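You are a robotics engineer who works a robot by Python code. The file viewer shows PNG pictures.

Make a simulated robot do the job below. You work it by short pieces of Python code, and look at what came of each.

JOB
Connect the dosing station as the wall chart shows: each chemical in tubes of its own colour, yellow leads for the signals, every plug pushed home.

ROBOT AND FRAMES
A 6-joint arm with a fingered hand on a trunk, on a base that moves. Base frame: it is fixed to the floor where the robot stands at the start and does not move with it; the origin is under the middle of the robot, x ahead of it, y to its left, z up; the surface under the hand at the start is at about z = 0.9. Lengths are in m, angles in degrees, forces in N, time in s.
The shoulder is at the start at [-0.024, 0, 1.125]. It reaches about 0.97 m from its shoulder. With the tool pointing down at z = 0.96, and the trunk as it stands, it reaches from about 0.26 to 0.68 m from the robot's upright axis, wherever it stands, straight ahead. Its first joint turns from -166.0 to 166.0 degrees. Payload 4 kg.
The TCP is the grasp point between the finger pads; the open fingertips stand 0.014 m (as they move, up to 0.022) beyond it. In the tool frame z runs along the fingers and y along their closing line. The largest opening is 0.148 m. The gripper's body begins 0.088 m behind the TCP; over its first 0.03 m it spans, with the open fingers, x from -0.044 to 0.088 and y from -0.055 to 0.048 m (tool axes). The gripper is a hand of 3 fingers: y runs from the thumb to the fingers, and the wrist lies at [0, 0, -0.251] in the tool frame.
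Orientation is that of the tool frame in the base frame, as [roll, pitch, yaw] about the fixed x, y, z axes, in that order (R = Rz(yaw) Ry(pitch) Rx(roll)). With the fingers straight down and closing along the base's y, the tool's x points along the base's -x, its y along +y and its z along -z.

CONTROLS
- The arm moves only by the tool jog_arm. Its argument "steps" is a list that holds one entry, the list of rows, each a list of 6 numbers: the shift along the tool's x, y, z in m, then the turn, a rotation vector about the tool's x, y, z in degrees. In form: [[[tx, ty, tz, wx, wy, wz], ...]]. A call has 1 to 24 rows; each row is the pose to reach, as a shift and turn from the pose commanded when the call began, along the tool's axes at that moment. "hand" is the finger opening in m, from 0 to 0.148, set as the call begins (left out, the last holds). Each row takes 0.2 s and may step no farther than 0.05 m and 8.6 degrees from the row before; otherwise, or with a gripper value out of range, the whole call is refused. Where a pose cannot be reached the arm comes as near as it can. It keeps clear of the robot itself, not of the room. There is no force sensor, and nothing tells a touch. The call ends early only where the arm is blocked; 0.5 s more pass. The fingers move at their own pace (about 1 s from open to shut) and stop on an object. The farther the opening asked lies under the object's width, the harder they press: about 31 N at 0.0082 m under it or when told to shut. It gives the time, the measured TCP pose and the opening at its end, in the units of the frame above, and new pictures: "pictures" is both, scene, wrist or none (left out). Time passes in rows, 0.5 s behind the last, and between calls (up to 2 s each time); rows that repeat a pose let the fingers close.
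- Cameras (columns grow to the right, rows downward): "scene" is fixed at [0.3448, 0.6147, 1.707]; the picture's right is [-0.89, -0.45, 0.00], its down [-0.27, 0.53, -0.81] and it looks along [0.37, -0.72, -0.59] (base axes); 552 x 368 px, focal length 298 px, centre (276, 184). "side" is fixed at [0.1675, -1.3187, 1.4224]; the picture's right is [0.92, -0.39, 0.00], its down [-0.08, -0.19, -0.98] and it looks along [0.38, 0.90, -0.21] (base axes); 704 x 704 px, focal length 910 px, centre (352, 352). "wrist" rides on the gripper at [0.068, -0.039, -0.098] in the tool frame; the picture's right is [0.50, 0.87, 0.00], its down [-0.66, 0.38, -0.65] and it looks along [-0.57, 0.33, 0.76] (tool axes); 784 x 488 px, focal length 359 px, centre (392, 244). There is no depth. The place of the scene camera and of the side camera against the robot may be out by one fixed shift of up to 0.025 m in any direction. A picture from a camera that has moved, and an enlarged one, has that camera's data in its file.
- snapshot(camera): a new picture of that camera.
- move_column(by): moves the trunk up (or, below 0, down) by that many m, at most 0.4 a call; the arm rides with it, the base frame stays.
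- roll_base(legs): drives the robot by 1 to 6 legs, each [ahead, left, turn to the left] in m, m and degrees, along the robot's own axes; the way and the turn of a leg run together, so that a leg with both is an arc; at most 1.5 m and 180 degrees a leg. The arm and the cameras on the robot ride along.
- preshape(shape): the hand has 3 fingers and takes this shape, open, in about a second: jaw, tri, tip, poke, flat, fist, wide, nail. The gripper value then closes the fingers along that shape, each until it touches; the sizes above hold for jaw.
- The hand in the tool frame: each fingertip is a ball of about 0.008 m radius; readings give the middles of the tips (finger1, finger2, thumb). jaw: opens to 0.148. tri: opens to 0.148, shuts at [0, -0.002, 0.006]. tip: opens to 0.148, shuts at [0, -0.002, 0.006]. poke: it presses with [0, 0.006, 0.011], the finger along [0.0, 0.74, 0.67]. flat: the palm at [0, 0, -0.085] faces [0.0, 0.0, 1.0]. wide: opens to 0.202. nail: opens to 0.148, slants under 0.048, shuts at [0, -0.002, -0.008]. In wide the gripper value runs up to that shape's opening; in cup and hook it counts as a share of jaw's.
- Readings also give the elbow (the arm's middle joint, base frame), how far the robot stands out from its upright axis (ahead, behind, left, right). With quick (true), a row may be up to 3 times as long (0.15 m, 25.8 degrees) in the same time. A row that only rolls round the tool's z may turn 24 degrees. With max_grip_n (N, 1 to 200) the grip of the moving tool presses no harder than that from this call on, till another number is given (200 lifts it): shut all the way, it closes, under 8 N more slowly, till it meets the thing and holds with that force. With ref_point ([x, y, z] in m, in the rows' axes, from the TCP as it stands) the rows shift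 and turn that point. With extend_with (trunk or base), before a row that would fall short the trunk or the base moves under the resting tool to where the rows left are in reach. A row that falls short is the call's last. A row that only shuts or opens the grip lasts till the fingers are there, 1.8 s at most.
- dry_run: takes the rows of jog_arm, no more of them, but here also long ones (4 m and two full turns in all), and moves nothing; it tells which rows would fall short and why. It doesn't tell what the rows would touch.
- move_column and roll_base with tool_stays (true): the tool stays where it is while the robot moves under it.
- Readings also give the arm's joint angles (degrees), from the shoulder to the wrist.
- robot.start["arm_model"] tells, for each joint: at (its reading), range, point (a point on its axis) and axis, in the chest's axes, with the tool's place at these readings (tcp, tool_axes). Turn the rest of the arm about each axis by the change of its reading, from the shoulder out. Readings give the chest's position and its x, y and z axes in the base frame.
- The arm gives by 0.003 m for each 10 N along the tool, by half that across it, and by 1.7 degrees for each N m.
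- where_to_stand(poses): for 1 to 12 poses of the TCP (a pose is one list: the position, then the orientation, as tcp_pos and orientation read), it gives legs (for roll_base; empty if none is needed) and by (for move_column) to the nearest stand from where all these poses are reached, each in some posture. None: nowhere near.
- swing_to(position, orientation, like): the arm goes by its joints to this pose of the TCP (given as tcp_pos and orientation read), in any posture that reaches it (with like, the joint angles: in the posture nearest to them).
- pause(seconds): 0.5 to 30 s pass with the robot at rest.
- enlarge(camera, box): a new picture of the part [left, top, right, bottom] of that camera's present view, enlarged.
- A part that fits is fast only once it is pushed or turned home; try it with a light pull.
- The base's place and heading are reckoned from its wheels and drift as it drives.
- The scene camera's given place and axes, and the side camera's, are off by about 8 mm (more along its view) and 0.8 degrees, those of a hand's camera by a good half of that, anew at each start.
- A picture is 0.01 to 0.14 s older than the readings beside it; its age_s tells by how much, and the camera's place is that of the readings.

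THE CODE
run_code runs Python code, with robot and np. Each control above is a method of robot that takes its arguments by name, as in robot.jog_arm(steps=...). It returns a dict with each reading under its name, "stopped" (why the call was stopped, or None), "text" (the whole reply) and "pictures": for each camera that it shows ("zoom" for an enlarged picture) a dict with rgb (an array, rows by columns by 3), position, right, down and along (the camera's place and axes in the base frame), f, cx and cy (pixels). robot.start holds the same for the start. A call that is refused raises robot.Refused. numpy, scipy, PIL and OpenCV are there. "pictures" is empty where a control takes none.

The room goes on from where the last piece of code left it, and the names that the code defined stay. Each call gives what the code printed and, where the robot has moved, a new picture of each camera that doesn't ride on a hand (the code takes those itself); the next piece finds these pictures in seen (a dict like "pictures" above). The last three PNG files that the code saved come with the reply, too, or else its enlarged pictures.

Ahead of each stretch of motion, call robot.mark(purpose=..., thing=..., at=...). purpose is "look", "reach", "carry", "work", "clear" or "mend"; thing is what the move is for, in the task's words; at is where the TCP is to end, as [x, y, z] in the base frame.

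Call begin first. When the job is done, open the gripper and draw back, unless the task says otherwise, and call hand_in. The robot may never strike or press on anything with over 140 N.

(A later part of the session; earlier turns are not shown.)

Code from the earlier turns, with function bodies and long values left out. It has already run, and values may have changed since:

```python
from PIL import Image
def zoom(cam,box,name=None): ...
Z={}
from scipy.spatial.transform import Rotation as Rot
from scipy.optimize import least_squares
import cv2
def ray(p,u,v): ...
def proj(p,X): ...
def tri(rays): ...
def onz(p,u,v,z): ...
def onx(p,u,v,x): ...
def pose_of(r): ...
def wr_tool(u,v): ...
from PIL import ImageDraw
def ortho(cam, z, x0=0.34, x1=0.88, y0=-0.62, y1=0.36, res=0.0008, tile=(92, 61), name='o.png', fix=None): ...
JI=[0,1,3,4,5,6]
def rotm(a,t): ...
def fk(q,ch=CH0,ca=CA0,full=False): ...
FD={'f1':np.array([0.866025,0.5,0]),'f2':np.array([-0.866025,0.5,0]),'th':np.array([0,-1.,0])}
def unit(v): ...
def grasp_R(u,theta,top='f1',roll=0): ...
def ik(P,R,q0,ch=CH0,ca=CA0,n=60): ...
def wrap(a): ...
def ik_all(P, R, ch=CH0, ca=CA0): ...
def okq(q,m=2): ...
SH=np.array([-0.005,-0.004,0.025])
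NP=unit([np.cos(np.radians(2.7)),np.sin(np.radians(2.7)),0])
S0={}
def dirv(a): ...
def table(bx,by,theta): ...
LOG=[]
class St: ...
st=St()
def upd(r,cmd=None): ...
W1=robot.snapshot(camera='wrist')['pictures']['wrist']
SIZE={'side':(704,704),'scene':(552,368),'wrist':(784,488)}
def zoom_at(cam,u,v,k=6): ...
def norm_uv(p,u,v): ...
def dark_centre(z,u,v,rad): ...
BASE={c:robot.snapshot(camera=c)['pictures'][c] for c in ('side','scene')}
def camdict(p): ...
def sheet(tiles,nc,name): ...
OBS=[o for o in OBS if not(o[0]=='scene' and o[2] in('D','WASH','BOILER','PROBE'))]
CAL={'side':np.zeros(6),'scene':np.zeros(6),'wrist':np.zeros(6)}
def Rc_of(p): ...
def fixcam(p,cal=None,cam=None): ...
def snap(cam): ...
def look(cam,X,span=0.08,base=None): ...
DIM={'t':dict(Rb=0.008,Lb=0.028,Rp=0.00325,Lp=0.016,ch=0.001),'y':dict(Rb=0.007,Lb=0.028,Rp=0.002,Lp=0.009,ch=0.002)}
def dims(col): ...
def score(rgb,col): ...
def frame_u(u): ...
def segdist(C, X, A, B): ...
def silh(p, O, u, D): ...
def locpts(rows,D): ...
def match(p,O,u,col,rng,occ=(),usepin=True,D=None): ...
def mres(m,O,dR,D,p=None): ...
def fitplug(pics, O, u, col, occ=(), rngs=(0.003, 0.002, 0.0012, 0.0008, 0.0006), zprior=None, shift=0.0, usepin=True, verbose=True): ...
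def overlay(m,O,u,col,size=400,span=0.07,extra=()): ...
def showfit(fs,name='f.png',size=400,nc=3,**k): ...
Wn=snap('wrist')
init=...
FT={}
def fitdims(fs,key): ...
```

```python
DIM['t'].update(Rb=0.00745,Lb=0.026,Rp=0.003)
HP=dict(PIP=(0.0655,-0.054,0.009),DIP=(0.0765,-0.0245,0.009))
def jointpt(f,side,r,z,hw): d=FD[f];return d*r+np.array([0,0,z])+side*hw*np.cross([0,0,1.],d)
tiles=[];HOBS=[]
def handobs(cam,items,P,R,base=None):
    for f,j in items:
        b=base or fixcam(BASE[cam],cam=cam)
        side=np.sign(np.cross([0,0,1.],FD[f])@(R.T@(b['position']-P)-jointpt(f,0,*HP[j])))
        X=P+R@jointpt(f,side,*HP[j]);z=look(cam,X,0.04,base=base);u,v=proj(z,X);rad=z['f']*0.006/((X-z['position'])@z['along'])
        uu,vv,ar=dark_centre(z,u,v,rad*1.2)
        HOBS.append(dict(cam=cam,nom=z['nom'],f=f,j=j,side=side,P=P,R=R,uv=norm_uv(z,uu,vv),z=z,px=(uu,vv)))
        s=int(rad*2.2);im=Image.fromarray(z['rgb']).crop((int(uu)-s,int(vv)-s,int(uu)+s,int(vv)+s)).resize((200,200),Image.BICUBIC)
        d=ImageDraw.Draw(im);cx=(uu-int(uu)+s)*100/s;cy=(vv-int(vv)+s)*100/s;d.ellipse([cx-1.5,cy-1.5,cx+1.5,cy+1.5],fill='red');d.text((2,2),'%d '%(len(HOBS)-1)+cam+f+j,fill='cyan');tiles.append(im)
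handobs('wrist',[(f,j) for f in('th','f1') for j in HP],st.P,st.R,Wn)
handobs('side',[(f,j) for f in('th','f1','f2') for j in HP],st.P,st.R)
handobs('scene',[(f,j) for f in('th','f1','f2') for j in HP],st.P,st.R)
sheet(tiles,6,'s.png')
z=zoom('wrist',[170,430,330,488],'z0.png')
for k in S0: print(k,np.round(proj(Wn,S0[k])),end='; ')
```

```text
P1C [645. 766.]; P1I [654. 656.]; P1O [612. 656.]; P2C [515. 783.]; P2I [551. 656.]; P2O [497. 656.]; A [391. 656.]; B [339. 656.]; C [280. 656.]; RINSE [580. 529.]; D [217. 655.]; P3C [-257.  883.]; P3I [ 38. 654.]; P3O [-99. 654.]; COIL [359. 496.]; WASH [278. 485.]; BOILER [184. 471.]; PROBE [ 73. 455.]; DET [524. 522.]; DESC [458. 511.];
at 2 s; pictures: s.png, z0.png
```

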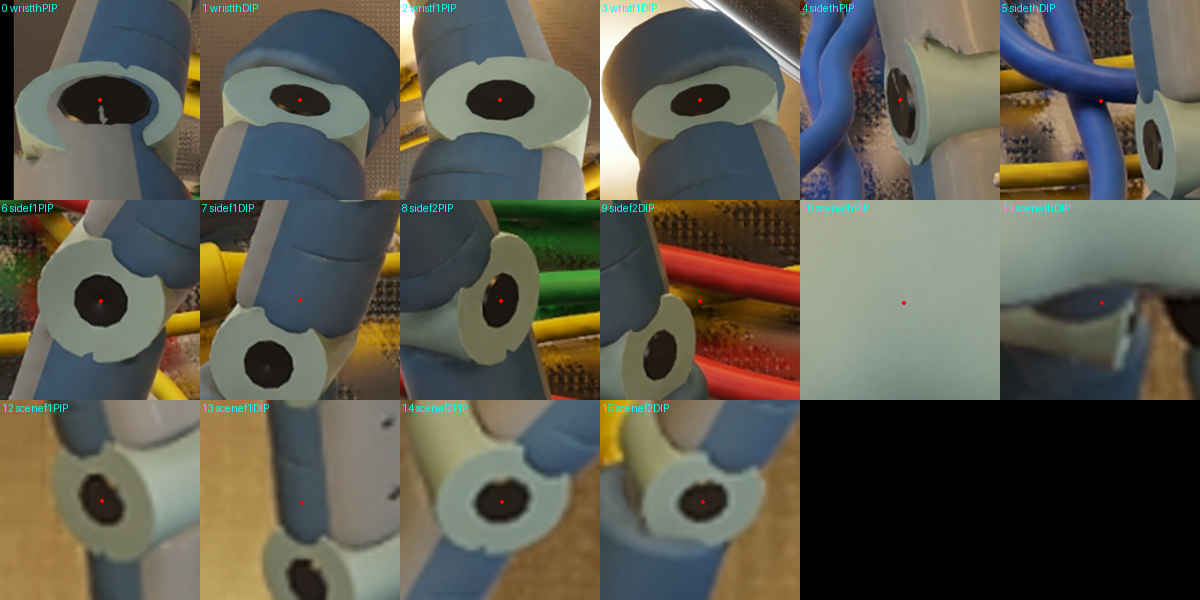

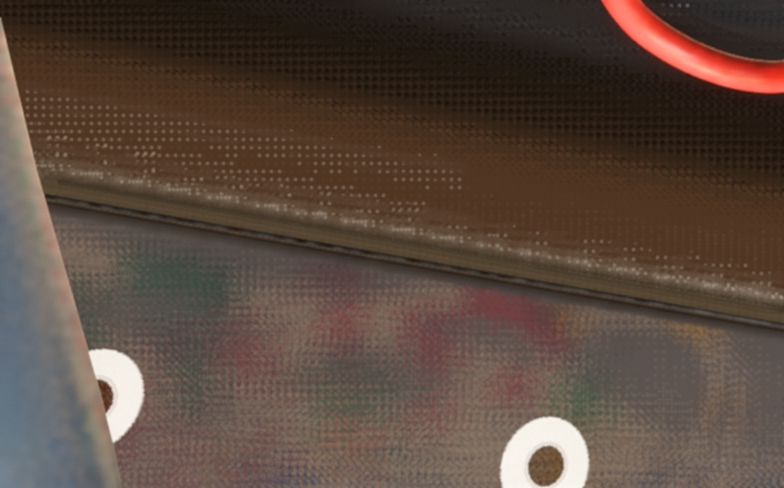

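```python
HOBS=[HOBS[i] for i in (0,1,2,3,4,6,8,12,14,15)]
HP['DIP']=(0.0795,-0.017,0.008);tiles=[]
handobs('side',[(f,'DIP') for f in('th','f1','f2')],st.P,st.R)
handobs('scene',[('f1','DIP')],st.P,st.R)
sheet(tiles,6,'s.png')
uu,vv,_=dark_centre(z,546,466,40);OBS.append(('wrist',camdict(z),'WASH',norm_uv(z,uu,vv)));print(uu,vv)
# refit plugs with the right dimensions, add yellow ones
init.update({'Y3a':([0.444,-0.128,0.907],170,'y'),'Y3b':([0.434,-0.168,0.907],170,'y'),'GLa':([0.442,0.156,0.9075],174,'g'),'GLb':([0.430,0.125,0.9075],168,'g'),'GRa':([0.784,-0.506,0.9075],-70,'g'),'GRb':([0.745,-0.52,0.9075],-77,'g')})
for k in ('RRb','RRa','B1a','B1b','RLa','RLb'):
    f=FT[k];u=f['u'].copy();u[2]=0;print(k)
    FT[k]=fitplug(f['pics'],f['O'],u,f['col'],rngs=(0.004,0.003,0.002,0.0012,0.0008,0.0006),shift=[0.0001,0.004,0.004],zprior=(0.909,0.002,0.02))
PLUGOBS=[FT[k] for k in ('RRb','RRa','B1b','RLa','RLb')]
ROW={k:(2 if k in('P1C','P2C','P3C') else 1 if S0[k][2]>1.03 else 0) for k in S0};SK=list(S0)
FR0={'f1':0.08213,'f2':0.08116,'th':0.0816}
def nproj(nom,c,X):
    Rc=Rc_of(nom);d=(X-nom['position']-Rc@c[:3])@(Rc@Rot.from_rotvec(c[3:]).as_matrix());return d[...,:2]/d[...,2:],d[...,2]
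def BA(verbose=True,robust=True):
    global NP
    cams=['side','scene','wrist'];nP=len(PLUGOBS)
    wposes=sorted({tuple(np.round(o[1]['position'],5)) for o in OBS if o[0]=='wrist'}|{tuple(np.round(m['p']['nom']['position'],5)) for f in PLUGOBS for m in f['ms'] if m['p']['cam']=='wrist'})
    hposes=sorted({tuple(np.round(h['P'],5)) for h in HOBS if h['cam']!='wrist'}|{tuple(np.round(f['hand'][0],5)) for f in PLUGOBS if 'hand' in f})
    wi={w:i for i,w in enumerate(wposes)};hi={w:i for i,w in enumerate(hposes)}
    def unpack(x):
        cal={c:x[6*i:6*i+6]*np.r_[[1e-3]*3,[1e-3]*3] for i,c in enumerate(cams)};i=18
        ang=x[i]*1e-2;d=x[i+1]*1e-3;zs=x[i+2:i+5]*1e-3;ys=x[i+5:i+25]*1e-3;i+=25
        n=np.array([np.cos(ang),np.sin(ang),0]);t=np.array([-n[1],n[0],0]);S={k:n*d+t*ys[j]+np.array([0,0,zs[ROW[k]]]) for j,k in enumerate(SK)}
        hp={'PIP':x[i:i+3]*1e-3,'DIP':x[i+3:i+6]*1e-3};i+=6
        pl=x[i:i+5*nP].reshape(-1,5);i+=5*nP;wp=x[i:i+6*len(wposes)].reshape(-1,6);i+=6*len(wposes);hpz=x[i:].reshape(-1,3)
        return cal,n,S,hp,pl,wp,hpz
    WS=np.r_[[0.0004]*3,[0.001]*3]
    def fun(x,split=False):
        cal,n,S,hp,pl,wp,hpz=unpack(x);r={'sock':[],'hand':[],'plug':[],'prior':[]}
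        def cc(cam,nom): return cal[cam]+(wp[wi[tuple(np.round(nom['position'],5))]]*WS if cam=='wrist' else 0)
        for cam,nom,k,uv in OBS:
            q,zz=nproj(nom,cc(cam,nom),S[k]);r['sock'].append((q-uv)*zz/(0.0003 if cam=='scene' else 0.00015))
        for h in HOBS:
            rr,z_,hw=hp[h['j']];rr=rr+(FR0[h['f']]-0.0816)*(0.45 if h['j']=='PIP' else 0.8)
            X=h['P']+h['R']@jointpt(h['f'],h['side'],rr,z_,hw)
            if h['cam']!='wrist': X=X+hpz[hi[tuple(np.round(h['P'],5))]]*0.0004
            q,zz=nproj(h['nom'],cal[h['cam']],X);r['hand'].append((q-h['uv'])*zz/0.0004)
        for j,f in enumerate(PLUGOBS):
            F=frame_u(f['u']);dR=Rot.from_rotvec(F[:,1:]@pl[j,3:]*0.02).as_matrix();O=f['O']+pl[j,:3]*1e-3
            for m in f['ms']:
                if len(m['e'])==0: continue
                p=m['p'];X=O+locpts(m['rows'],dims(f['col']))@(dR@m['F']).T;q,zz=nproj(p['nom'],cc(p['cam'],p['nom']),X)
                e=(m['e']-[p['cx'],p['cy']])/p['f'];r['plug'].append(((q-e)*m['n']).sum(1)*zz/(4*m['sig']))
            if f.get('flat',True): r['prior'].append([(O[2]-(0.9+dims(f['col'])['Rb']))/0.004])
        for c in cams:
            if c=='wrist': r['prior']+=[cal[c][:3]/0.004,cal[c][3:]/0.007]
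        sh=[Rc_of(BASE[c])@cal[c][:3] for c in cams[:2]]
        r['prior']+=[(sh[0]-sh[1])/0.012,(sh[0]+sh[1])/2/0.02,cal['side'][3:]/0.012,cal['scene'][3:]/0.012,wp.ravel(),hpz.ravel()]
        t=np.array([-n[1],n[0],0])
        for a,b in (('P1C','P1O'),('P2C','P2O'),('P3C','P3O')): r['prior'].append([(S[a]-S[b])@t/0.0001])
        r={k:np.concatenate(v) if v else np.zeros(0) for k,v in r.items()}
        if split: return r
        e=np.concatenate([r['sock'],r['hand'],r['plug']]);e=np.sign(e)*np.sqrt(4*np.log1p(e**2/4)) if robust else e
        return np.r_[e,r['prior']]
    t=np.array([-NP[1],NP[0],0])
    x0=np.r_[np.concatenate([CAL[c]*1e3 for c in cams]),np.arctan2(NP[1],NP[0])*100,S0['B']@NP*1e3,[S0[k][2]*1e3 for k in('DET','B','P1C')],[S0[k]@t*1e3 for k in SK],np.array(HP['PIP'])*1e3,np.array(HP['DIP'])*1e3,np.zeros(5*nP+6*len(wposes)+3*len(hposes))]
    s=least_squares(fun,x0,max_nfev=40);cal,n,S,hp,pl,wp,hpz=unpack(s.x);r=fun(s.x,True)
    cov=np.linalg.inv(s.jac.T@s.jac+1e-9*np.eye(len(x0)));sd=np.sqrt(np.diag(cov))
    CAL.update(cal);S0.update(S);HP.update(hp);NP=n
    if verbose:
        print({k:(len(v),round(float(np.sqrt(np.mean(v**2))),2)) for k,v in r.items() if len(v)})
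        for i,c in enumerate(cams): print(c,np.round(cal[c]*1e3,2),'sd',np.round(sd[6*i:6*i+6],2))
        print('panel angle',np.degrees(np.arctan2(n[1],n[0])),'d',S['B']@n,'sd',np.round(sd[18:23],2),'hp',hp)
        print('plugs',[np.round(f['O']+pl[j,:3]*1e-3,4) for j,f in enumerate(PLUGOBS)]);print('wp max',np.abs(wp).max())
    return r
r=BA(robust=False);r=BA()
t=np.array([-NP[1],NP[0],0])
for k in sorted(SK,key=lambda k:(ROW[k],-S0[k][1])): print(k,S0[k],round(S0[k]@t,4))
print(np.round(r['hand'].reshape(-1,2),1).tolist())
```

```text
546.0335120643432 466.20241286863273
RRb
 fit [ 0.4999 -0.4297  0.9075] [-0.8554 -0.518   0.0064] az -148.8 el 0.4 [('wrist', 52, 0.08), ('side', 40, 0.04), ('scene', 49, 0.09)] shift mm [ 0.   -0.    0.99 -0.48 -2.69 -0.28]
RRa
 fit [ 0.4728 -0.388   0.91  ] [-0.9227 -0.3832 -0.0419] az -157.4 el -2.4 [('wrist', 56, 0.05), ('side', 48, 0.06), ('scene', 57, 0.09)] shift mm [ 0.   -0.   -1.26 -2.64  0.12 -1.7 ]
B1a
 fit [ 0.5531 -0.2889  0.9076] [-0.3261 -0.9436 -0.0568] az -109.1 el -3.3 [('wrist', 46, 0.15), ('side', 34, 0.08), ('scene', 55, 0.12)] shift mm [-0.   -0.   -0.4  -0.67 -1.27  0.4 ]
B1b
 fit [ 0.5172 -0.2802  0.9087] [-0.3483 -0.9368 -0.032 ] az -110.4 el -1.8 [('wrist', 55, 0.08), ('side', 44, 0.07), ('scene', 53, 0.11)] shift mm [-0.   -0.   -1.02 -1.5   0.01 -0.64]
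RLa
 fit [ 0.7562 -0.1138  0.9089] [ 0.6404 -0.768  -0.0076] az -50.2 el -0.4 [('wrist', 47, 0.04), ('side', 45, 0.06), ('scene', 51, 0.13)] shift mm [-0.    0.   -1.55  0.51  1.4  -0.59]
RLb
 fit [ 0.7151 -0.1473  0.9079] [ 0.6035 -0.7957 -0.0504] az -52.8 el -2.9 [('wrist', 36, 0.04), ('side', 41, 0.06), ('scene', 51, 0.11)] shift mm [-0.    0.   -0.01  0.35 -1.38  0.34]
{'sock': (70, 0.6), 'hand': (28, 0.52), 'plug': (725, 0.37), 'prior': (35, 0.48)}
side [ 3.22 14.53  2.12 -5.69  0.69  2.68] sd [2.35 1.85 2.77 0.57 2.16 0.93]
scene [ 1.11 13.51  6.52 -6.64 -9.54  1.19] sd [2.64 1.8  3.18 1.01 2.2  1.52]
wrist [ 0.07 -2.41  0.58 -6.08 -3.29  1.65] sd [0.3  1.11 1.31 1.54 2.04 1.84]
panel angle 2.9027608414315047 d 0.8360689445361056 sd [0.22 1.23 1.65 1.68 1.73] hp {'PIP': array([ 0.0667, -0.0486,  0.0092]), 'DIP': array([ 0.0783, -0.0165,  0.0081])}
plugs [array([ 0.4984, -0.4302,  0.9079]), array([ 0.4729, -0.3889,  0.9078]), array([ 0.5172, -0.2815,  0.9076]), array([ 0.7589, -0.1142,  0.9082]), array([ 0.7152, -0.1494,  0.9083])]
wp max 0.9183362718634537
{'sock': (70, 0.64), 'hand': (28, 0.5), 'plug': (725, 0.37), 'prior': (35, 0.43)}
side [ 3.14 14.22  2.23 -6.    0.84  3.22] sd [2.41 1.89 2.85 0.63 2.2  1.01]
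scene [ 1.32 13.24  6.85 -6.88 -9.61  1.14] sd [2.74 1.87 3.27 1.1  2.29 1.56]
wrist [ 0.07 -2.36  0.58 -5.64 -3.47  1.88] sd [0.31 1.12 1.32 1.59 2.06 1.87]
panel angle 2.8951373005186034 d 0.8360554756457945 sd [0.23 1.26 1.66 1.69 1.73] hp {'PIP': array([ 0.0667, -0.0487,  0.0092]), 'DIP': array([ 0.0783, -0.0165,  0.0082])}
plugs [array([ 0.4983, -0.4302,  0.9079]), array([ 0.4728, -0.3889,  0.9079]), array([ 0.5172, -0.2816,  0.9077]), array([ 0.7589, -0.1144,  0.9081]), array([ 0.7152, -0.1496,  0.9082])]
wp max 0.8526383645315877
RINSE [0.8288 0.1642 0.9656] 0.1221
DET [0.8339 0.064  0.9656] 0.0218
DESC [ 0.839  -0.0361  0.9656] -0.0785
COIL [ 0.8455 -0.1662  0.9656] -0.2087
WASH [ 0.8501 -0.2563  0.9656] -0.2989
BOILER [ 0.8546 -0.3465  0.9656] -0.3892
PROBE [ 0.8592 -0.4365  0.9656] -0.4794
P1I [0.826  0.2192 1.0808] 0.1772
P1O [0.8296 0.1487 1.0808] 0.1066
P2I [0.8341 0.0589 1.0808] 0.0167
P2O [ 0.8377 -0.0115  1.0808] -0.0538
A [ 0.8435 -0.1262  1.0808] -0.1687
B [ 0.846  -0.1762  1.0808] -0.2187
C [ 0.8486 -0.2263  1.0808] -0.2689
D [ 0.8511 -0.2764  1.0808] -0.319
P3I [ 0.8569 -0.3916  1.0808] -0.4344
P3O [ 0.8605 -0.462   1.0808] -0.5049
P1C [0.8296 0.1486 1.1509] 0.1065
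P2C [ 0.8377 -0.0116  1.1509] -0.0539
P3C [ 0.8605 -0.4621  1.1509] -0.505
[[-0.3, 0.6], [0.9, -0.0], [-0.2, -0.4], [0.6, -0.0], [1.1, 0.1], [0.2, -0.2], [1.0, 0.2], [-0.3, 0.2], [0.6, -0.1], [0.8, -0.3], [-0.1, -0.2], [-0.2, -0.4], [0.4, 0.5], [0.7, 0.6]]
at 2 s; pictures: s.png
```

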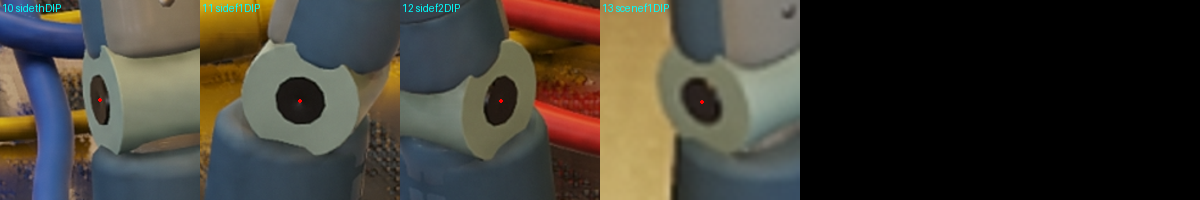

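```python
from scipy.spatial.transform import Slerp
UP=np.array([0,0,1.])
def TP(): return np.array([-NP[1],NP[0],0])
def finger_pts(r):
    # base, PIP, DIP, tip in (radial,z)
    return np.array([[0.036,-0.092],[np.interp(r,[0.008,0.082],FPIP),np.interp(r,[0.008,0.082],[-0.045,-0.0487])],[np.interp(r,[0.008,0.082],FDIP),-0.0165],[r,0.006]])
FPIP=[0.035,0.0667];FDIP=[0.018,0.0783]
def hand_spheres(r=0.026):
    out=[]
    for f,d in FD.items():
        rf=r[f] if isinstance(r,dict) else r;fp=finger_pts(rf)
        for n,(a,z) in zip(('base','pip','dip','tip'),fp): out.append((f+n,d*a+[0,0,z],0.014 if n=='base' else 0.0115 if n=='pip' else 0.010))
        out.append((f+'lobe',d*0.033+[0,0,-0.105],0.018))
    out+=[('flange',np.array([0,0,-0.145]),0.036),('neck',np.array([0,0,-0.19]),0.042),('wrist',np.array([0,0,-0.251]),0.058),('cam',np.array([0.074,-0.043,-0.107]),0.02)]
    return out
def clear_of(X,rad):
    d=S0['B']@NP;a=X@NP-d;t=X@TP();z=X[2];res={}
    res['table']=z-0.9-rad if X[0]>0.33 else 1
    def box(lo,hi):
        p=np.array([a,t,z]);q=np.maximum(np.array(lo)-p,p-np.array(hi));return np.linalg.norm(np.maximum(q,0))+min(q.max(),0)-rad
    res['panel']=box([0,-0.55,0.925],[0.2,0.22,1.235]);res['wall']=0.06-a-rad
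    for k in ('P1I','P2I','P3I'):
        rr=np.hypot(t-S0[k]@TP()-PH[0],z-PH[1])-PH[2];aa=-a-PH[3];res['head'+k]=(np.hypot(max(rr,0),max(aa,0))+min(max(rr,aa),0))-rad
    res['shelf']=box([-0.275,0.265,1.21],[0.2,2,1.26]);res['bracket']=box([-0.2,0.285,1.12],[0.2,0.33,1.26])
    res['right']=box([-0.55,-1.5,0.5],[0.2,-0.61,0.935])
    return res
PH=[-0.002,1.152,0.03,0.018]
def clearance(P,R,q=None,r=0.026,skip=()):
    best={}
    sp=[(n,P+R@c,rad) for n,c,rad in hand_spheres(r)]
    if q is not None:
        _,_,pts,_=fk(q,st.ch,st.ca,True)
        sp+=[('fore',pts[2]+(pts[4]-pts[2])*s,0.055) for s in (0,0.25,0.5,0.75)]
    for n,X,rad in sp:
        for k,v in clear_of(X,rad).items():
            if k in skip: continue
            if k not in best or v<best[k][0]: best[k]=(round(float(v),4),n)
    return {k:v for k,v in best.items() if v[0]<0.03}
def bez(C,s):
    C=[np.array(c,float) for c in C]
    while len(C)>1: C=[a*(1-s)+b*s for a,b in zip(C[:-1],C[1:])]
    return C[0]
def rang(A,B): return np.degrees(np.linalg.norm(Rot.from_matrix(A.T@B).as_rotvec()))
def resample(Ps,Rs,vp=0.042,vr=8.0,ease=(True,True),nmax=None):
    d=np.array([max(np.linalg.norm(Ps[i+1]-Ps[i])/vp,rang(Rs[i],Rs[i+1])/vr,1e-9) for i in range(len(Ps)-1)]);L=np.r_[0,np.cumsum(d)]
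    n=1
    while True:
        w=np.ones(n)
        if ease[0]: w=np.minimum(w,0.55+0.45*np.arange(n))
        if ease[1]: w=np.minimum(w,0.35+0.35*np.arange(n)[::-1])
        if w.sum()>=L[-1]: break
        n+=1
    s=np.minimum(np.cumsum(w)/w.sum()*L[-1],L[-1]);sl=Slerp(L,Rot.from_matrix(np.array(Rs)));Ps=np.array(Ps)
    return [(np.array([np.interp(x,L,Ps[:,j]) for j in range(3)]),sl(x).as_matrix()) for x in s]
def smooth(x): x=np.clip(x,0,1);return x*x*(3-2*x)
def plan(P,R,ctrl=(),qg=None,rot=(0,1),ref=np.zeros(3),start=None,**k):
    # path of the tool point ref: Bezier; orientation by joints (if qg) or by slerp, within the share rot of the way
    P0,R0,q0=start or (st.P,st.R,st.q);ss=np.linspace(0,1,81);C=[P0+R0@ref]+list(ctrl)+[P+R@ref];fr=np.clip((ss-rot[0])/(rot[1]-rot[0]),0,1)
    if qg is None: Rs=list(Slerp([0,1],Rot.from_matrix([R0,R]))(fr).as_matrix())
    else:
        Rq=[fk(q0+(qg-q0)*f,st.ch,st.ca)[1] for f in fr];e0=Rot.from_matrix(Rq[0].T@R0).as_rotvec();e1=Rot.from_matrix(Rq[-1].T@R).as_rotvec()
        Rs=[r@Rot.from_rotvec(e0*(1-f)+e1*f).as_matrix() for r,f in zip(Rq,fr)]
    Ps=[bez(C,s)-r@ref for s,r in zip(ss,Rs)]
    return resample(Ps,Rs,**k)
def track(path,q=None,r=0.026,show=True):
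    q=(st.q if q is None else q).copy();qs=[];worst={};bad=[];Pp,Rp=fk(q,st.ch,st.ca)
    for i,(P,R) in enumerate(path):
        q0=q.copy();sl=Slerp([0,1],Rot.from_matrix([Rp,R]))
        for f in (0.34,0.67,1): q,e=ik(Pp+(P-Pp)*f,sl(f).as_matrix(),q,st.ch,st.ca,30)
        Pp,Rp=P,R;qs.append(q.copy())
        if e>1e-3 or not okq(q,1) or np.abs(q-q0).max()>24: bad.append((i,np.round(q[JI]).tolist(),round(e,4)))
        for k,v in clearance(P,R,q,r).items():
            if k not in worst or v[0]<worst[k][0]: worst[k]=v+(i,)
    if show: print(' rows',len(path),'q end',np.round(q[JI]),'min|J6|',round(min(abs(x[5]) for x in qs)),'bad',bad,'clear',worst)
    return qs,bad,worst
def rows_of(path,P0=None,R0=None):
    P0=st.P if P0 is None else P0;R0=st.R if R0 is None else R0
    return [list(map(float,np.r_[R0.T@(P-P0),np.degrees(Rot.from_matrix(R0.T@R).as_rotvec())])) for P,R in path]
def go(path,hand=None,**k):
    while path:
        n=len(path) if len(path)<=24 else (len(path)+1)//2 if len(path)<=48 else 24
        while rang(st.R,path[n-1][1])>172 or max(rang(st.R,p[1]) for p in path[:n])>172: n-=1
        part,path=path[:n],path[n:];kw=dict(k)
        if hand is not None: kw['hand']=hand
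        r=robot.jog_arm(steps=[rows_of(part)],**kw);upd(r)
        print(' t',r['time'],'tcp',st.P,'err mm',np.round((st.P-part[-1][0])*1e3,1),'deg',round(rang(st.R,part[-1][1]),2),'w',r['width'],'q',st.q[JI],'stopped',r['stopped'])
        if r['stopped']: print(r['text']);return r
    return r
def best_q(P,R,qref=None):
    qref=st.q if qref is None else qref
    qs=[q for q in ik_all(P,R,st.ch,st.ca) if okq(q,3)]
    return min(qs,key=lambda q:np.abs(q-qref)[4:].max()+0.3*np.abs(q-qref)[4:].sum()) if qs else None
def pinch_tool(top,r=0.02): return -0.5*r*FD[top]+np.array([0,0,0.006])
def grasp_pose(O,u,theta,top,back=0.020,h=0.0105,r=0.02):
    uh=unit([u[0],u[1],0]);R=grasp_R(uh,theta,top);X=O-back*u;X=np.array([X[0],X[1],0.9+h])
    return X-R@pinch_tool(top,r),R
O,u=np.array([0.7589,-0.1144,0.9081]),dirv(-50.2)
Pg,Rg=grasp_pose(O,u,57,'th')
Pp=Pg+np.array([0,0,0.035])-0.015*u
qg=best_q(Pp,Rg);print(Pg,qg,clearance(Pg,Rg,qg))
path=plan(Pp,Rg,ctrl=[st.P+[0.03,0.05,0.04],Pp+[0,0,0.05]-0.04*u],qg=qg);track(path)
print(robot.dry_run(steps=[rows_of(path)])['text'])
```

```text
[ 0.7464 -0.0994  0.9222] [-20.3178  46.728    0.      82.0001 -79.5508  55.9863 -53.6081] {'table': (-0.002, 'f2tip')}
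 rows 12 q end [-20.  47.  82. -80.  56. -54.] min|J6| 51 bad [] clear {}
every row is in reach
fingertips at the last pose, as now bent (base frame): [[0.67, -0.118, 0.92], [0.779, -0.027, 0.921], [0.767, -0.124, 1.024]]
at 2 s; pictures: scene, side
```

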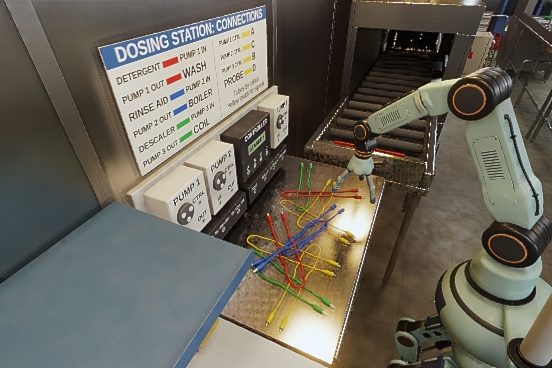

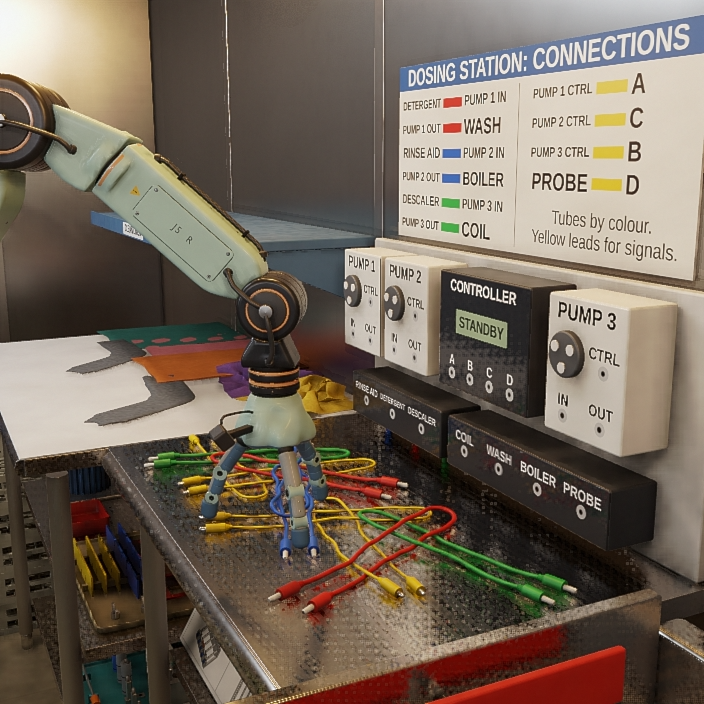

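```python
robot.mark(purpose='reach',thing='red tube plug for DETERGENT',at=Pg.tolist())
r=go(path,hand=0.036);print(r['fingertips'],r['chest position'],r['trunk travel left (down, up)'])
Wn=snap('wrist');Image.fromarray(Wn['rgb']).save('w0.png')
a=look('side',st.P-0.05*st.R[:,2],0.22);Image.fromarray(a['rgb']).save('z0.png')
b=look('scene',st.P-0.05*st.R[:,2],0.18);Image.fromarray(b['rgb']).save('z1.png')
```

```text
t 4.6 tcp [ 0.7368 -0.0839  0.9579] err mm [0.  3.9 0.7] deg 0.14 w 0.0361 q [-20.4  47.   81.6 -79.5  56.  -53.7] stopped None
[[0.0226, 0.0135, 0.0052], [-0.0219, 0.0137, 0.006], [-0.0002, -0.0251, 0.0056]] [0.0147, -0.13, 1.1296] [-0.275, 0.042]
at 5 s; pictures: scene, side, w0.png, z0.png, z1.png
```

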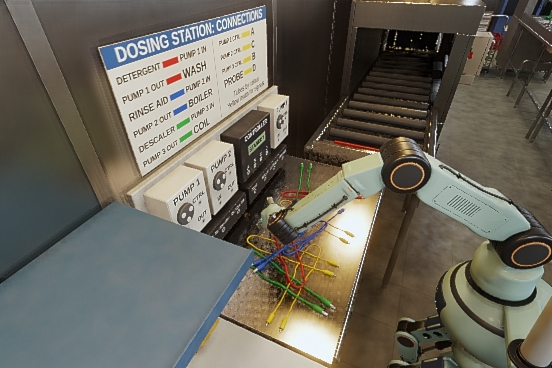

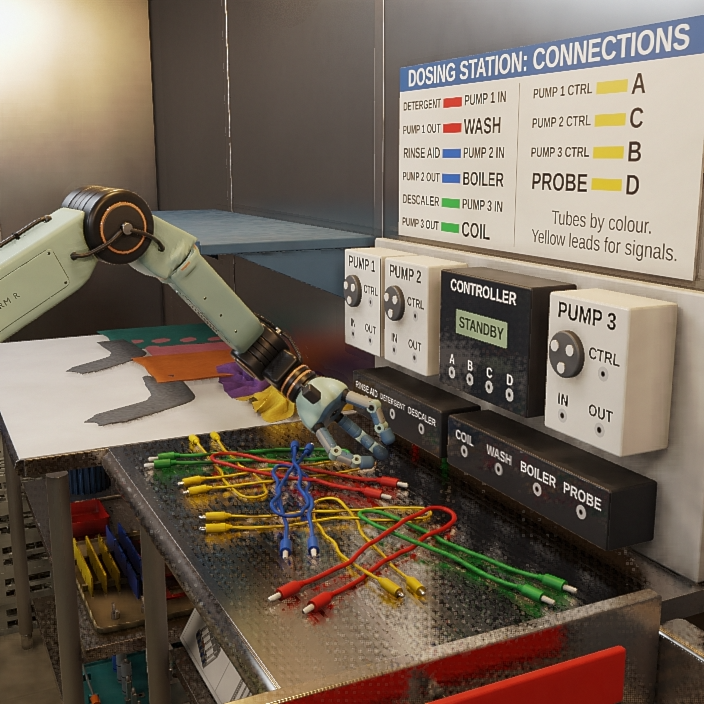

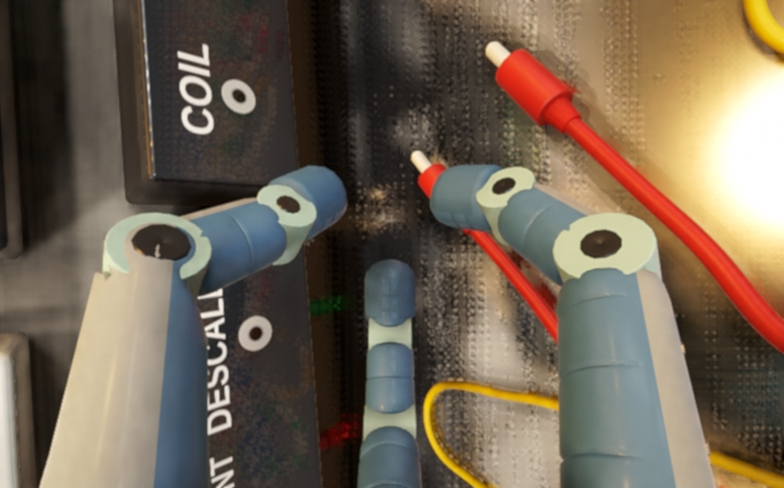

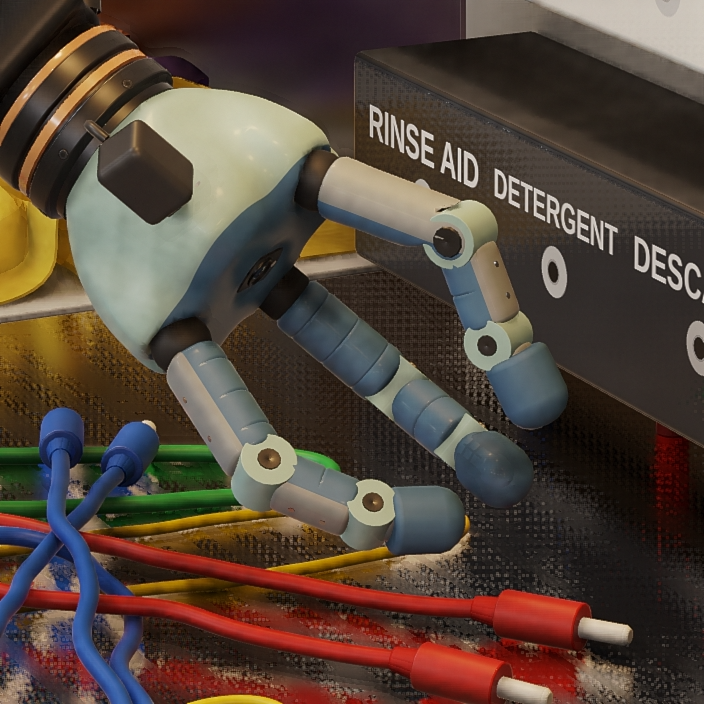

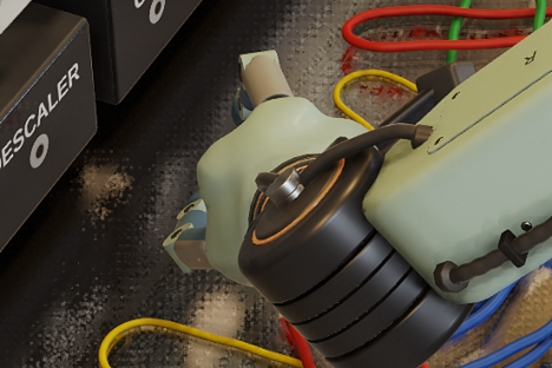

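```python
def tipr(r=None):
    T=np.array((r or st.r)['fingertips']);return {f:float(T[i]@FD[f]) for i,f in enumerate(('f1','f2','th'))}
def occluders(infl=0.0):
    T=np.array(st.r['fingertips']);out=[]
    for i,f in enumerate(('f1','f2','th')):
        fp=finger_pts(float(T[i]@FD[f]));X=[st.P+st.R@(FD[f]*a+[0,0,z]) for a,z in fp[:3]]+[st.P+st.R@T[i]]
        out+=[(X[0],X[1],0.012+infl),(X[1],X[2],0.011+infl),(X[2]+0.3*(X[3]-X[2]),X[3]-0.002*st.R[:,2],0.0108+infl)]
    out+=[(st.P-0.115*st.R[:,2],st.P-0.12*st.R[:,2],0.042),(st.P-0.14*st.R[:,2],st.P-0.25*st.R[:,2],0.04)]
    return out
def sockobs(k,Wn,add=True,cam='wrist'):
    z=look(cam,S0[k],0.05,base=Wn if cam=='wrist' else None);u,v=proj(z,S0[k]);rad=z['f']*0.007/((S0[k]-z['position'])@z['along'])
    uu,vv,ar=dark_centre(z,u,v,rad)
    if add: OBS.append((cam,z['nom'],k,norm_uv(z,uu,vv)))
    s=int(rad*2.2);im=Image.fromarray(z['rgb']).crop((int(uu)-s,int(vv)-s,int(uu)+s,int(vv)+s)).resize((200,200),Image.BICUBIC)
    d=ImageDraw.Draw(im);T=lambda a,b:((a-int(uu)+s)*100/s,(b-int(vv)+s)*100/s);cx,cy=T(uu,vv);d.ellipse([cx-1.5,cy-1.5,cx+1.5,cy+1.5],fill='red');cx,cy=T(u,v);d.ellipse([cx-1.5,cy-1.5,cx+1.5,cy+1.5],fill='lime');d.text((2,2),k,fill='cyan')
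    print(' sock',k,'off mm',np.round(np.array([uu-u,vv-v])/rad*7,2));return im,z,(uu,vv)
tiles=[sockobs(k,Wn)[0] for k in ('COIL','DESC')]
J={}
for n,sp,wp in [('thPIP',(447,241),(161,243)),('thDIP',(487,345),(288,204)),('f1PIP',(269,459),(601,243)),('f1DIP',(371,502),(503,186))]:
    uu,vv,_=dark_centre(a,*sp,14);zw=fixcam(zoom_at('wrist',*wp,5));nn=norm_uv(Wn,*wp);u2,v2,_=dark_centre(zw,zw['cx']+zw['f']*nn[0],zw['cy']+zw['f']*nn[1],150 if 'PIP' in n else 80)
    X,e=tri([ray(a,uu,vv),ray(zw,u2,v2)]);Xt=st.R.T@(X-st.P);f=n[:2];print(n,'r %.4f z %.4f side %.4f'%(Xt@FD[f],Xt[2],Xt@np.cross(UP,FD[f])),np.round(e,4))
    o,d=ray(zw,u2,v2);o=st.R.T@(o-st.P);d=st.R.T@d;nn=np.cross(UP,FD[f]);hw=HP[n[2:]][2]*np.sign(o@nn);Xt=o+d*(hw-o@nn)/(d@nn);print('   wrist only r %.4f z %.4f'%(Xt@FD[f],Xt[2]))
    o,d=ray(a,uu,vv);o=st.R.T@(o-st.P);d=st.R.T@d;Xt=o+d*(hw-o@nn)/(d@nn);print('   side only r %.4f z %.4f'%(Xt@FD[f],Xt[2]))
    J[n]=(a,(uu,vv),zw,(u2,v2))
fb=fitplug([look('wrist',FT['RLb']['O'],0.07,Wn)]+[fixcam(p) for p in FT['RLb']['pics']],[0.7152,-0.1496,0.9082],FT['RLb']['u'],'r',shift=[0.002,0.0001,0.0001,0.0001])
sheet(tiles,2,'s.png');showfit([fb],'f0.png',nc=4,size=300)
```

```text
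sock COIL off mm [-0.38  0.92]
 sock DESC off mm [-0.16  1.56]
thPIP r 0.0564 z -0.0434 side 0.0085 [0.0002 0.0002]
   wrist only r 0.0564 z -0.0441
   side only r 0.0566 z -0.0431
thDIP r 0.0355 z -0.0143 side 0.0070 [0.0001 0.0001]
   wrist only r 0.0357 z -0.0159
   side only r 0.0360 z -0.0141
f1PIP r 0.0535 z -0.0421 side -0.0080 [0.0003 0.0003]
   wrist only r 0.0534 z -0.0434
   side only r 0.0539 z -0.0417
f1DIP r 0.0410 z -0.0100 side -0.0074 [0.0001 0.0001]
   wrist only r 0.0411 z -0.0112
   side only r 0.0414 z -0.0098
 fit [ 0.715  -0.1492  0.9082] [ 0.6099 -0.7906 -0.0541] az -52.4 el -3.1 [('wrist', 55, 0.1), ('wrist', 36, 0.05), ('side', 43, 0.05), ('scene', 51, 0.1)] shift mm [-0.18 -0.64 -0.02 -0.04 -0.02 -0.05 -0.01 -0.  ]
at 5 s; pictures: s.png, f0.png
```

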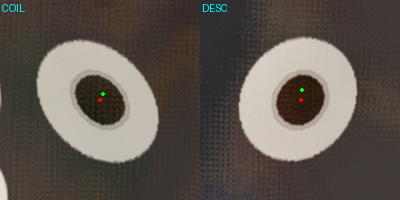

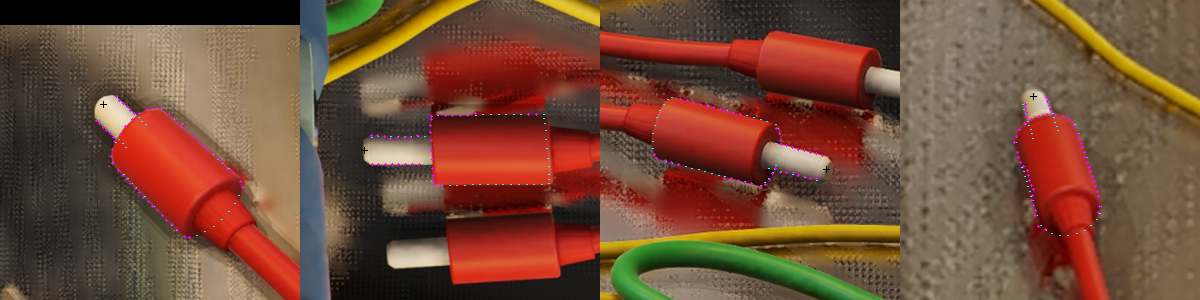

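```python
print([ (l['robot x, y, heading'],l['chest position']) for l in LOG])
print(W1['position'],FT['RLb']['pics'][0]['nom']['position'],LOG[0]['tcp_pos'])
FPIP=[0.052,0.0667];FDIP=[0.025,0.0783]
def finger_pts(r):
    return np.array([[0.036,-0.090],[np.interp(r,[0.008,0.026,0.082],[0.050,0.055,0.0667]),np.interp(r,[0.026,0.082],[-0.043,-0.0487])],[np.interp(r,[0.008,0.026,0.082],[0.025,0.039,0.0783]),np.interp(r,[0.026,0.082],[-0.0125,-0.0165])],[r,0.006]])
for h in HOBS: h['key']=('open','th' if h['f']=='th' else 'f',h['j']);h['dr']=(FR0[h['f']]-0.0816)*(0.45 if h['j']=='PIP' else 0.8)
HK={('open',f,j):np.array(HP[j][:2]) for f in('th','f') for j in('PIP','DIP')}
for n,(za,pa,zw,pw) in J.items():
    f,j=n[:2],n[2:];key=('w36',f,j);HK[key]=np.array({'thPIP':(0.0564,-0.0434),'thDIP':(0.0355,-0.0143),'f1PIP':(0.0535,-0.042),'f1DIP':(0.041,-0.01)}[n])
    for z_,p_ in((za,pa),(zw,pw)): HOBS.append(dict(cam=z_['cam'],nom=z_['nom'],f=f,j=j,side=1 if f=='th' else -1,P=st.P,R=st.R,uv=norm_uv(z_,*p_),key=key,dr=0))
HW={'PIP':0.009,'DIP':0.008}
PLUGOBS[4]=fb
GAPS=[('RINSE','DET',.1),('DET','DESC',.1),('COIL','WASH',.09),('WASH','BOILER',.09),('BOILER','PROBE',.09),('A','B',.05),('B','C',.05),('C','D',.05)]
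def BA(verbose=True,robust=True):
    global NP
    cams=['side','scene','wrist'];nP=len(PLUGOBS);hk=list(HK)
    wposes=sorted({tuple(np.round(o[1]['position'],5)) for o in OBS if o[0]=='wrist'}|{tuple(np.round(m['p']['nom']['position'],5)) for f in PLUGOBS for m in f['ms'] if m['p']['cam']=='wrist'})
    hposes=sorted({tuple(np.round(h['P'],5)) for h in HOBS if h['cam']!='wrist'})
    wi={w:i for i,w in enumerate(wposes)};hi={w:i for i,w in enumerate(hposes)}
    def unpack(x):
        cal={c:x[6*i:6*i+6]*1e-3 for i,c in enumerate(cams)};i=18
        ang=x[i]*1e-2;d=x[i+1]*1e-3;zs=x[i+2:i+5]*1e-3;ys=x[i+5:i+25]*1e-3;i+=25
        n=np.array([np.cos(ang),np.sin(ang),0]);t=np.array([-n[1],n[0],0]);S={k:n*d+t*ys[j]+np.array([0,0,zs[ROW[k]]]) for j,k in enumerate(SK)}
        hw={'PIP':x[i]*1e-3,'DIP':x[i+1]*1e-3};i+=2;hp={k:x[i+2*j:i+2*j+2]*1e-3 for j,k in enumerate(hk)};i+=2*len(hk)
        pl=x[i:i+5*nP].reshape(-1,5);i+=5*nP;wp=x[i:i+6*len(wposes)].reshape(-1,6);i+=6*len(wposes);hpz=x[i:].reshape(-1,3)
        return cal,n,S,hw,hp,pl,wp,hpz
    WS=np.r_[[0.0005]*3,[0.0012]*3]
    def fun(x,split=False):
        cal,n,S,hw,hp,pl,wp,hpz=unpack(x);r={'sock':[],'hand':[],'plug':[],'prior':[]}
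        def cc(cam,nom): return cal[cam]+(wp[wi[tuple(np.round(nom['position'],5))]]*WS if cam=='wrist' else 0)
        for cam,nom,k,uv in OBS:
            q,zz=nproj(nom,cc(cam,nom),S[k]);r['sock'].append((q-uv)*zz/(0.0003 if cam=='scene' else 0.00015))
        for h in HOBS:
            rr,z_=hp[h['key']];X=h['P']+h['R']@jointpt(h['f'],h['side'],rr+h['dr'],z_,hw[h['j']])
            if h['cam']!='wrist': X=X+hpz[hi[tuple(np.round(h['P'],5))]]*0.0005
            q,zz=nproj(h['nom'],cal[h['cam']],X);r['hand'].append((q-h['uv'])*zz/0.0004)
        for j,f in enumerate(PLUGOBS):
            F=frame_u(f['u']);dR=Rot.from_rotvec(F[:,1:]@pl[j,3:]*0.02).as_matrix();O=f['O']+pl[j,:3]*1e-3
            for m in f['ms']:
                if len(m['e'])==0: continue
                p=m['p'];X=O+locpts(m['rows'],dims(f['col']))@(dR@m['F']).T;q,zz=nproj(p['nom'],cc(p['cam'],p['nom']),X)
                e=(m['e']-[p['cx'],p['cy']])/p['f'];r['plug'].append(((q-e)*m['n']).sum(1)*zz/(4*m['sig']))
            if f.get('flat',True): r['prior'].append([(O[2]-(0.9+dims(f['col'])['Rb']))/0.005])
        sh=[Rc_of(BASE[c])@cal[c][:3] for c in cams[:2]]
        r['prior']+=[cal['wrist'][:3]/0.004,cal['wrist'][3:]/0.007,(sh[0]-sh[1])/0.012,(sh[0]+sh[1])/2/0.02,cal['side'][3:]/0.012,cal['scene'][3:]/0.012,wp.ravel(),hpz.ravel()]
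        t=np.array([-n[1],n[0],0])
        for a,b,g in [('P1C','P1O',0),('P2C','P2O',0),('P3C','P3O',0)]+GAPS: r['prior'].append([((S[a]-S[b])@t-g)/0.0001])
        r={k:np.concatenate(v) if v else np.zeros(0) for k,v in r.items()}
        if split: return r
        e=np.concatenate([r['sock'],r['hand'],r['plug']]);e=np.sign(e)*np.sqrt(4*np.log1p(e**2/4)) if robust else e
        return np.r_[e,r['prior']]
    t=TP()
    x0=np.r_[np.concatenate([CAL[c]*1e3 for c in cams]),np.arctan2(NP[1],NP[0])*100,S0['B']@NP*1e3,[S0[k][2]*1e3 for k in('DET','B','P1C')],[S0[k]@t*1e3 for k in SK],HW['PIP']*1e3,HW['DIP']*1e3,np.concatenate([HK[k] for k in hk])*1e3,np.zeros(5*nP+6*len(wposes)+3*len(hposes))]
    s=least_squares(fun,x0,max_nfev=30,ftol=1e-5);cal,n,S,hw,hp,pl,wp,hpz=unpack(s.x);r=fun(s.x,True)
    cov=np.linalg.inv(s.jac.T@s.jac+1e-9*np.eye(len(x0)));sd=np.sqrt(np.diag(cov))
    CAL.update(cal);S0.update(S);HK.update(hp);HW.update(hw);NP=n
    for j,f in enumerate(PLUGOBS): f['Oba']=f['O']+pl[j,:3]*1e-3
    if verbose:
        print({k:(len(v),round(float(np.sqrt(np.mean(v**2))),2)) for k,v in r.items() if len(v)})
        for i,c in enumerate(cams): print(c,np.round(cal[c]*1e3,2),'sd',np.round(sd[6*i:6*i+6],2))
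        print('panel angle',np.degrees(np.arctan2(n[1],n[0])),'B',S['B'],'sd',np.round(sd[18:23],2))
        print('plugs',[np.round(f['Oba'],4) for f in PLUGOBS]);print('wp',np.round(wp,1).tolist(),np.round(hpz,1).tolist())
    return r
r_=BA();print(HK,HW)
```

```text
[([0.0685, -0.1278, -0.2], [0.0167, -0.1323, 1.1293]), ([0.0684, -0.1276, -0.2], [0.0147, -0.13, 1.1296])]
[ 0.4216 -0.3701  1.084 ] [ 0.4216 -0.3701  1.084 ] [0.491, -0.3316, 0.9871]
{'sock': (74, 0.61), 'hand': (44, 0.47), 'plug': (782, 0.38), 'prior': (52, 0.43)}
side [ 4.04 14.94  4.64 -5.69 -0.37  2.29] sd [2.03 1.07 1.26 0.53 1.75 0.81]
scene [  2.63  13.89   7.94  -6.81 -10.67   0.26] sd [2.32 1.18 1.53 0.99 2.06 1.24]
wrist [ 0.03 -2.74  1.03 -6.13 -2.12  0.98] sd [0.4  0.59 0.73 1.41 1.79 1.49]
panel angle 2.9799491970040286 B [ 0.8454 -0.1754  1.0807] sd [0.18 0.71 0.74 0.73 0.73]
plugs [array([ 0.4985, -0.4297,  0.9079]), array([ 0.473 , -0.3885,  0.9079]), array([ 0.5172, -0.2812,  0.9076]), array([ 0.7583, -0.1138,  0.9082]), array([ 0.7147, -0.149 ,  0.9082])]
wp [[-0.6, 0.4, -0.0, -0.2, -0.3, -0.3], [0.2, -0.9, -0.1, 0.1, 0.1, 0.3]] [[-0.1, 1.4, 0.5], [-0.2, -0.2, -0.7]]
{('open', 'th', 'PIP'): array([ 0.0664, -0.0481]), ('open', 'th', 'DIP'): array([ 0.0784, -0.0161]), ('open', 'f', 'PIP'): array([ 0.0667, -0.0482]), ('open', 'f', 'DIP'): array([ 0.0781, -0.016 ]), ('w36', 'th', 'PIP'): array([ 0.0563, -0.0437]), ('w36', 'th', 'DIP'): array([ 0.0356, -0.015 ]), ('w36', 'f1', 'PIP'): array([ 0.0537, -0.0425]), ('w36', 'f1', 'DIP'): array([ 0.0413, -0.0105])} {'PIP': np.float64(0.009110401561588015), 'DIP': np.float64(0.00804106842326442)}
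at 5 s; pictures: none, as the robot has not moved
```

```python
O,u=PLUGOBS[3]['Oba'],dirv(-50.2)
Pg,Rg=grasp_pose(O,u,57,'th',back=0.0205,h=0.0095)
path=plan(Pg,Rg,ctrl=[Pg+[0,0,0.02]],vp=0.025);track(path,r=0.024)
r=go(path,hand=0.032);print(r['fingertips'])
def tipsW(): return np.array([st.P+st.R@np.array(t) for t in st.r['fingertips']])
def rel_tips(O,u):
    F=np.stack([u,unit(np.cross(UP,u)),np.cross(u,unit(np.cross(UP,u)))],1);return np.round((tipsW()-O)@F*1e3,1).tolist()
print(rel_tips(O,u))
Wn=snap('wrist');Image.fromarray(Wn['rgb']).save('w0.png')
Image.fromarray(look('side',O-0.02*u,0.11)['rgb']).save('z0.png')
Image.fromarray(look('wrist',O-0.01*u,0.06,Wn)['rgb']).save('z1.png')
```

```text
rows 4 q end [-19.  51.  80. -82.  54. -51.] min|J6| 54 bad [] clear {'table': (-0.0022, 'f1tip', 3)}
 t 5.7 tcp [ 0.7446 -0.0988  0.9221] err mm [-0.8 -0.4  0.9] deg 0.14 w 0.0329 q [-18.7  50.9  80.2 -82.2  54.4 -50.9] stopped None
[[0.0208, 0.0113, 0.0062], [-0.0202, 0.0116, 0.0046], [-0.0008, -0.0232, 0.0051]]
[[-21.2, -21.7, 1.0], [-22.7, 19.3, 1.7], [-3.4, -0.1, 30.6]]
at 6 s; pictures: scene, side, w0.png, z0.png, z1.png
```

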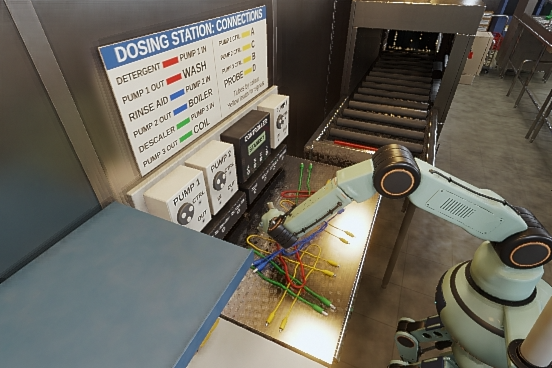

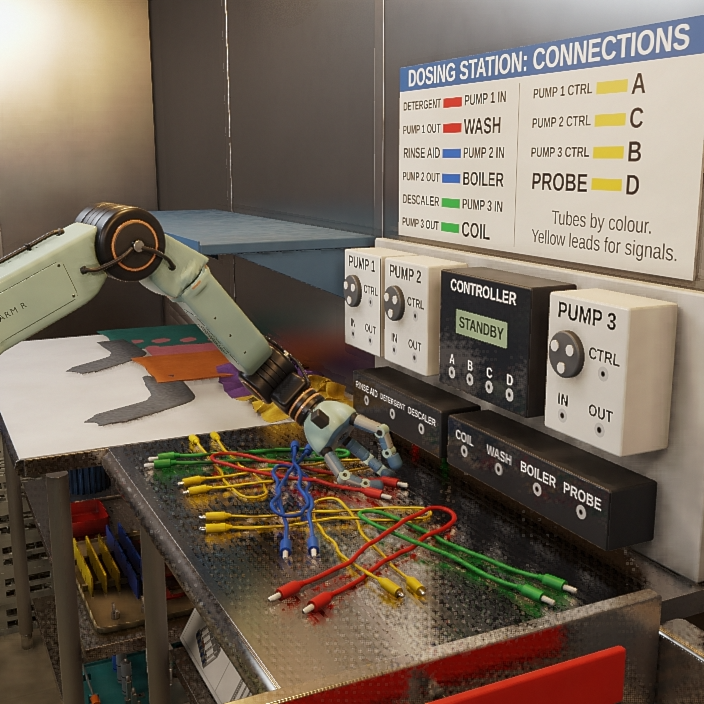

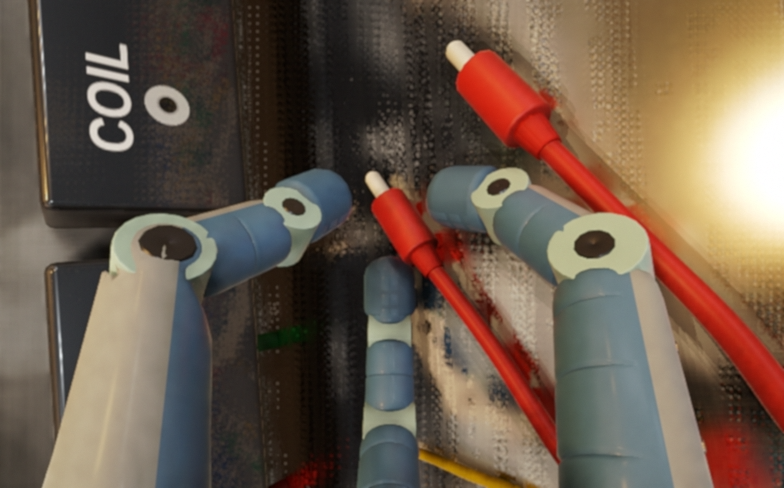

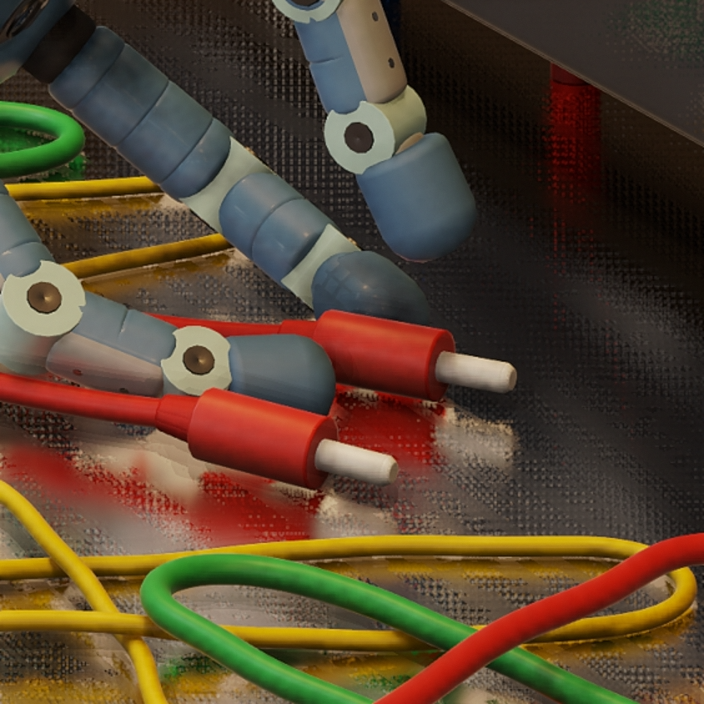

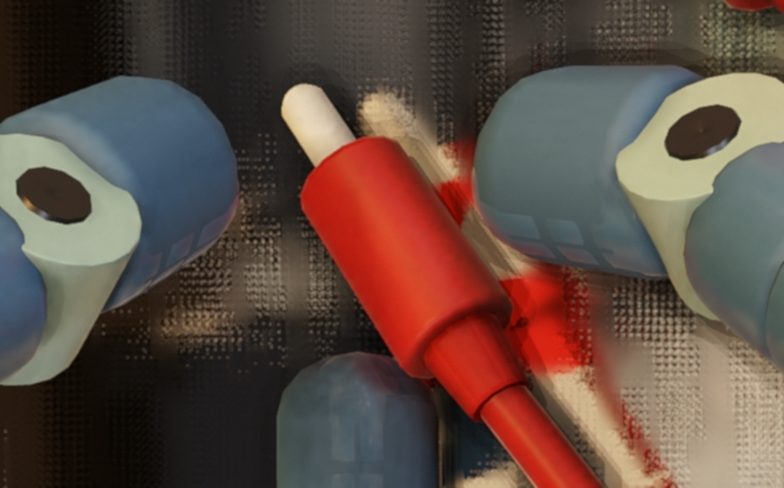

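```python
r=robot.jog_arm(steps=[[[0,0,0,0,0,0]]],hand=0.0,max_grip_n=15);upd(r);print(r['text'])
print(rel_tips(O,u),tipr())
Wn=snap('wrist')
Image.fromarray(look('side',O-0.02*u,0.09)['rgb']).save('z0.png')
Image.fromarray(look('wrist',O-0.01*u,0.06,Wn)['rgb']).save('z1.png')
```

```text
time: 8.0
tcp_pos: [0.7445, -0.0989, 0.9237]
orientation: [-122.8, 0.0, -140.2]
width: 0.0066
shape: jaw
fingertips: [[0.01, 0.0044, 0.0042], [-0.011, 0.0025, 0.004], [0.0001, -0.0017, 0.0031]]
joint angles: [-18.7, 50.8, 0.0, 80.2, -82.2, 54.4, -50.8]
elbow: [0.3669, -0.029, 1.2917]
joints allow a turn about the tool's z of: [220.0, -120.0]
trunk travel left (down, up): [-0.275, 0.042]
robot x, y, heading: [0.0684, -0.1276, -0.2]
stands out: [0.7, 0.278, 0.359, 0.26]
chest position: [0.0144, -0.13, 1.1296]
chest axes: [[0.9913, 0.0007, -0.1319], [-0.0007, 1.0, 0.0], [0.1319, 0.0001, 0.9913]]
[[-19.1, -11.0, 9.5], [-18.2, 10.0, 11.2], [-16.7, -1.1, 15.2]] {'f1': 0.010860250000000002, 'f2': 0.010776275, 'th': 0.0017}
at 9 s; pictures: scene, side, z0.png, z1.png
```

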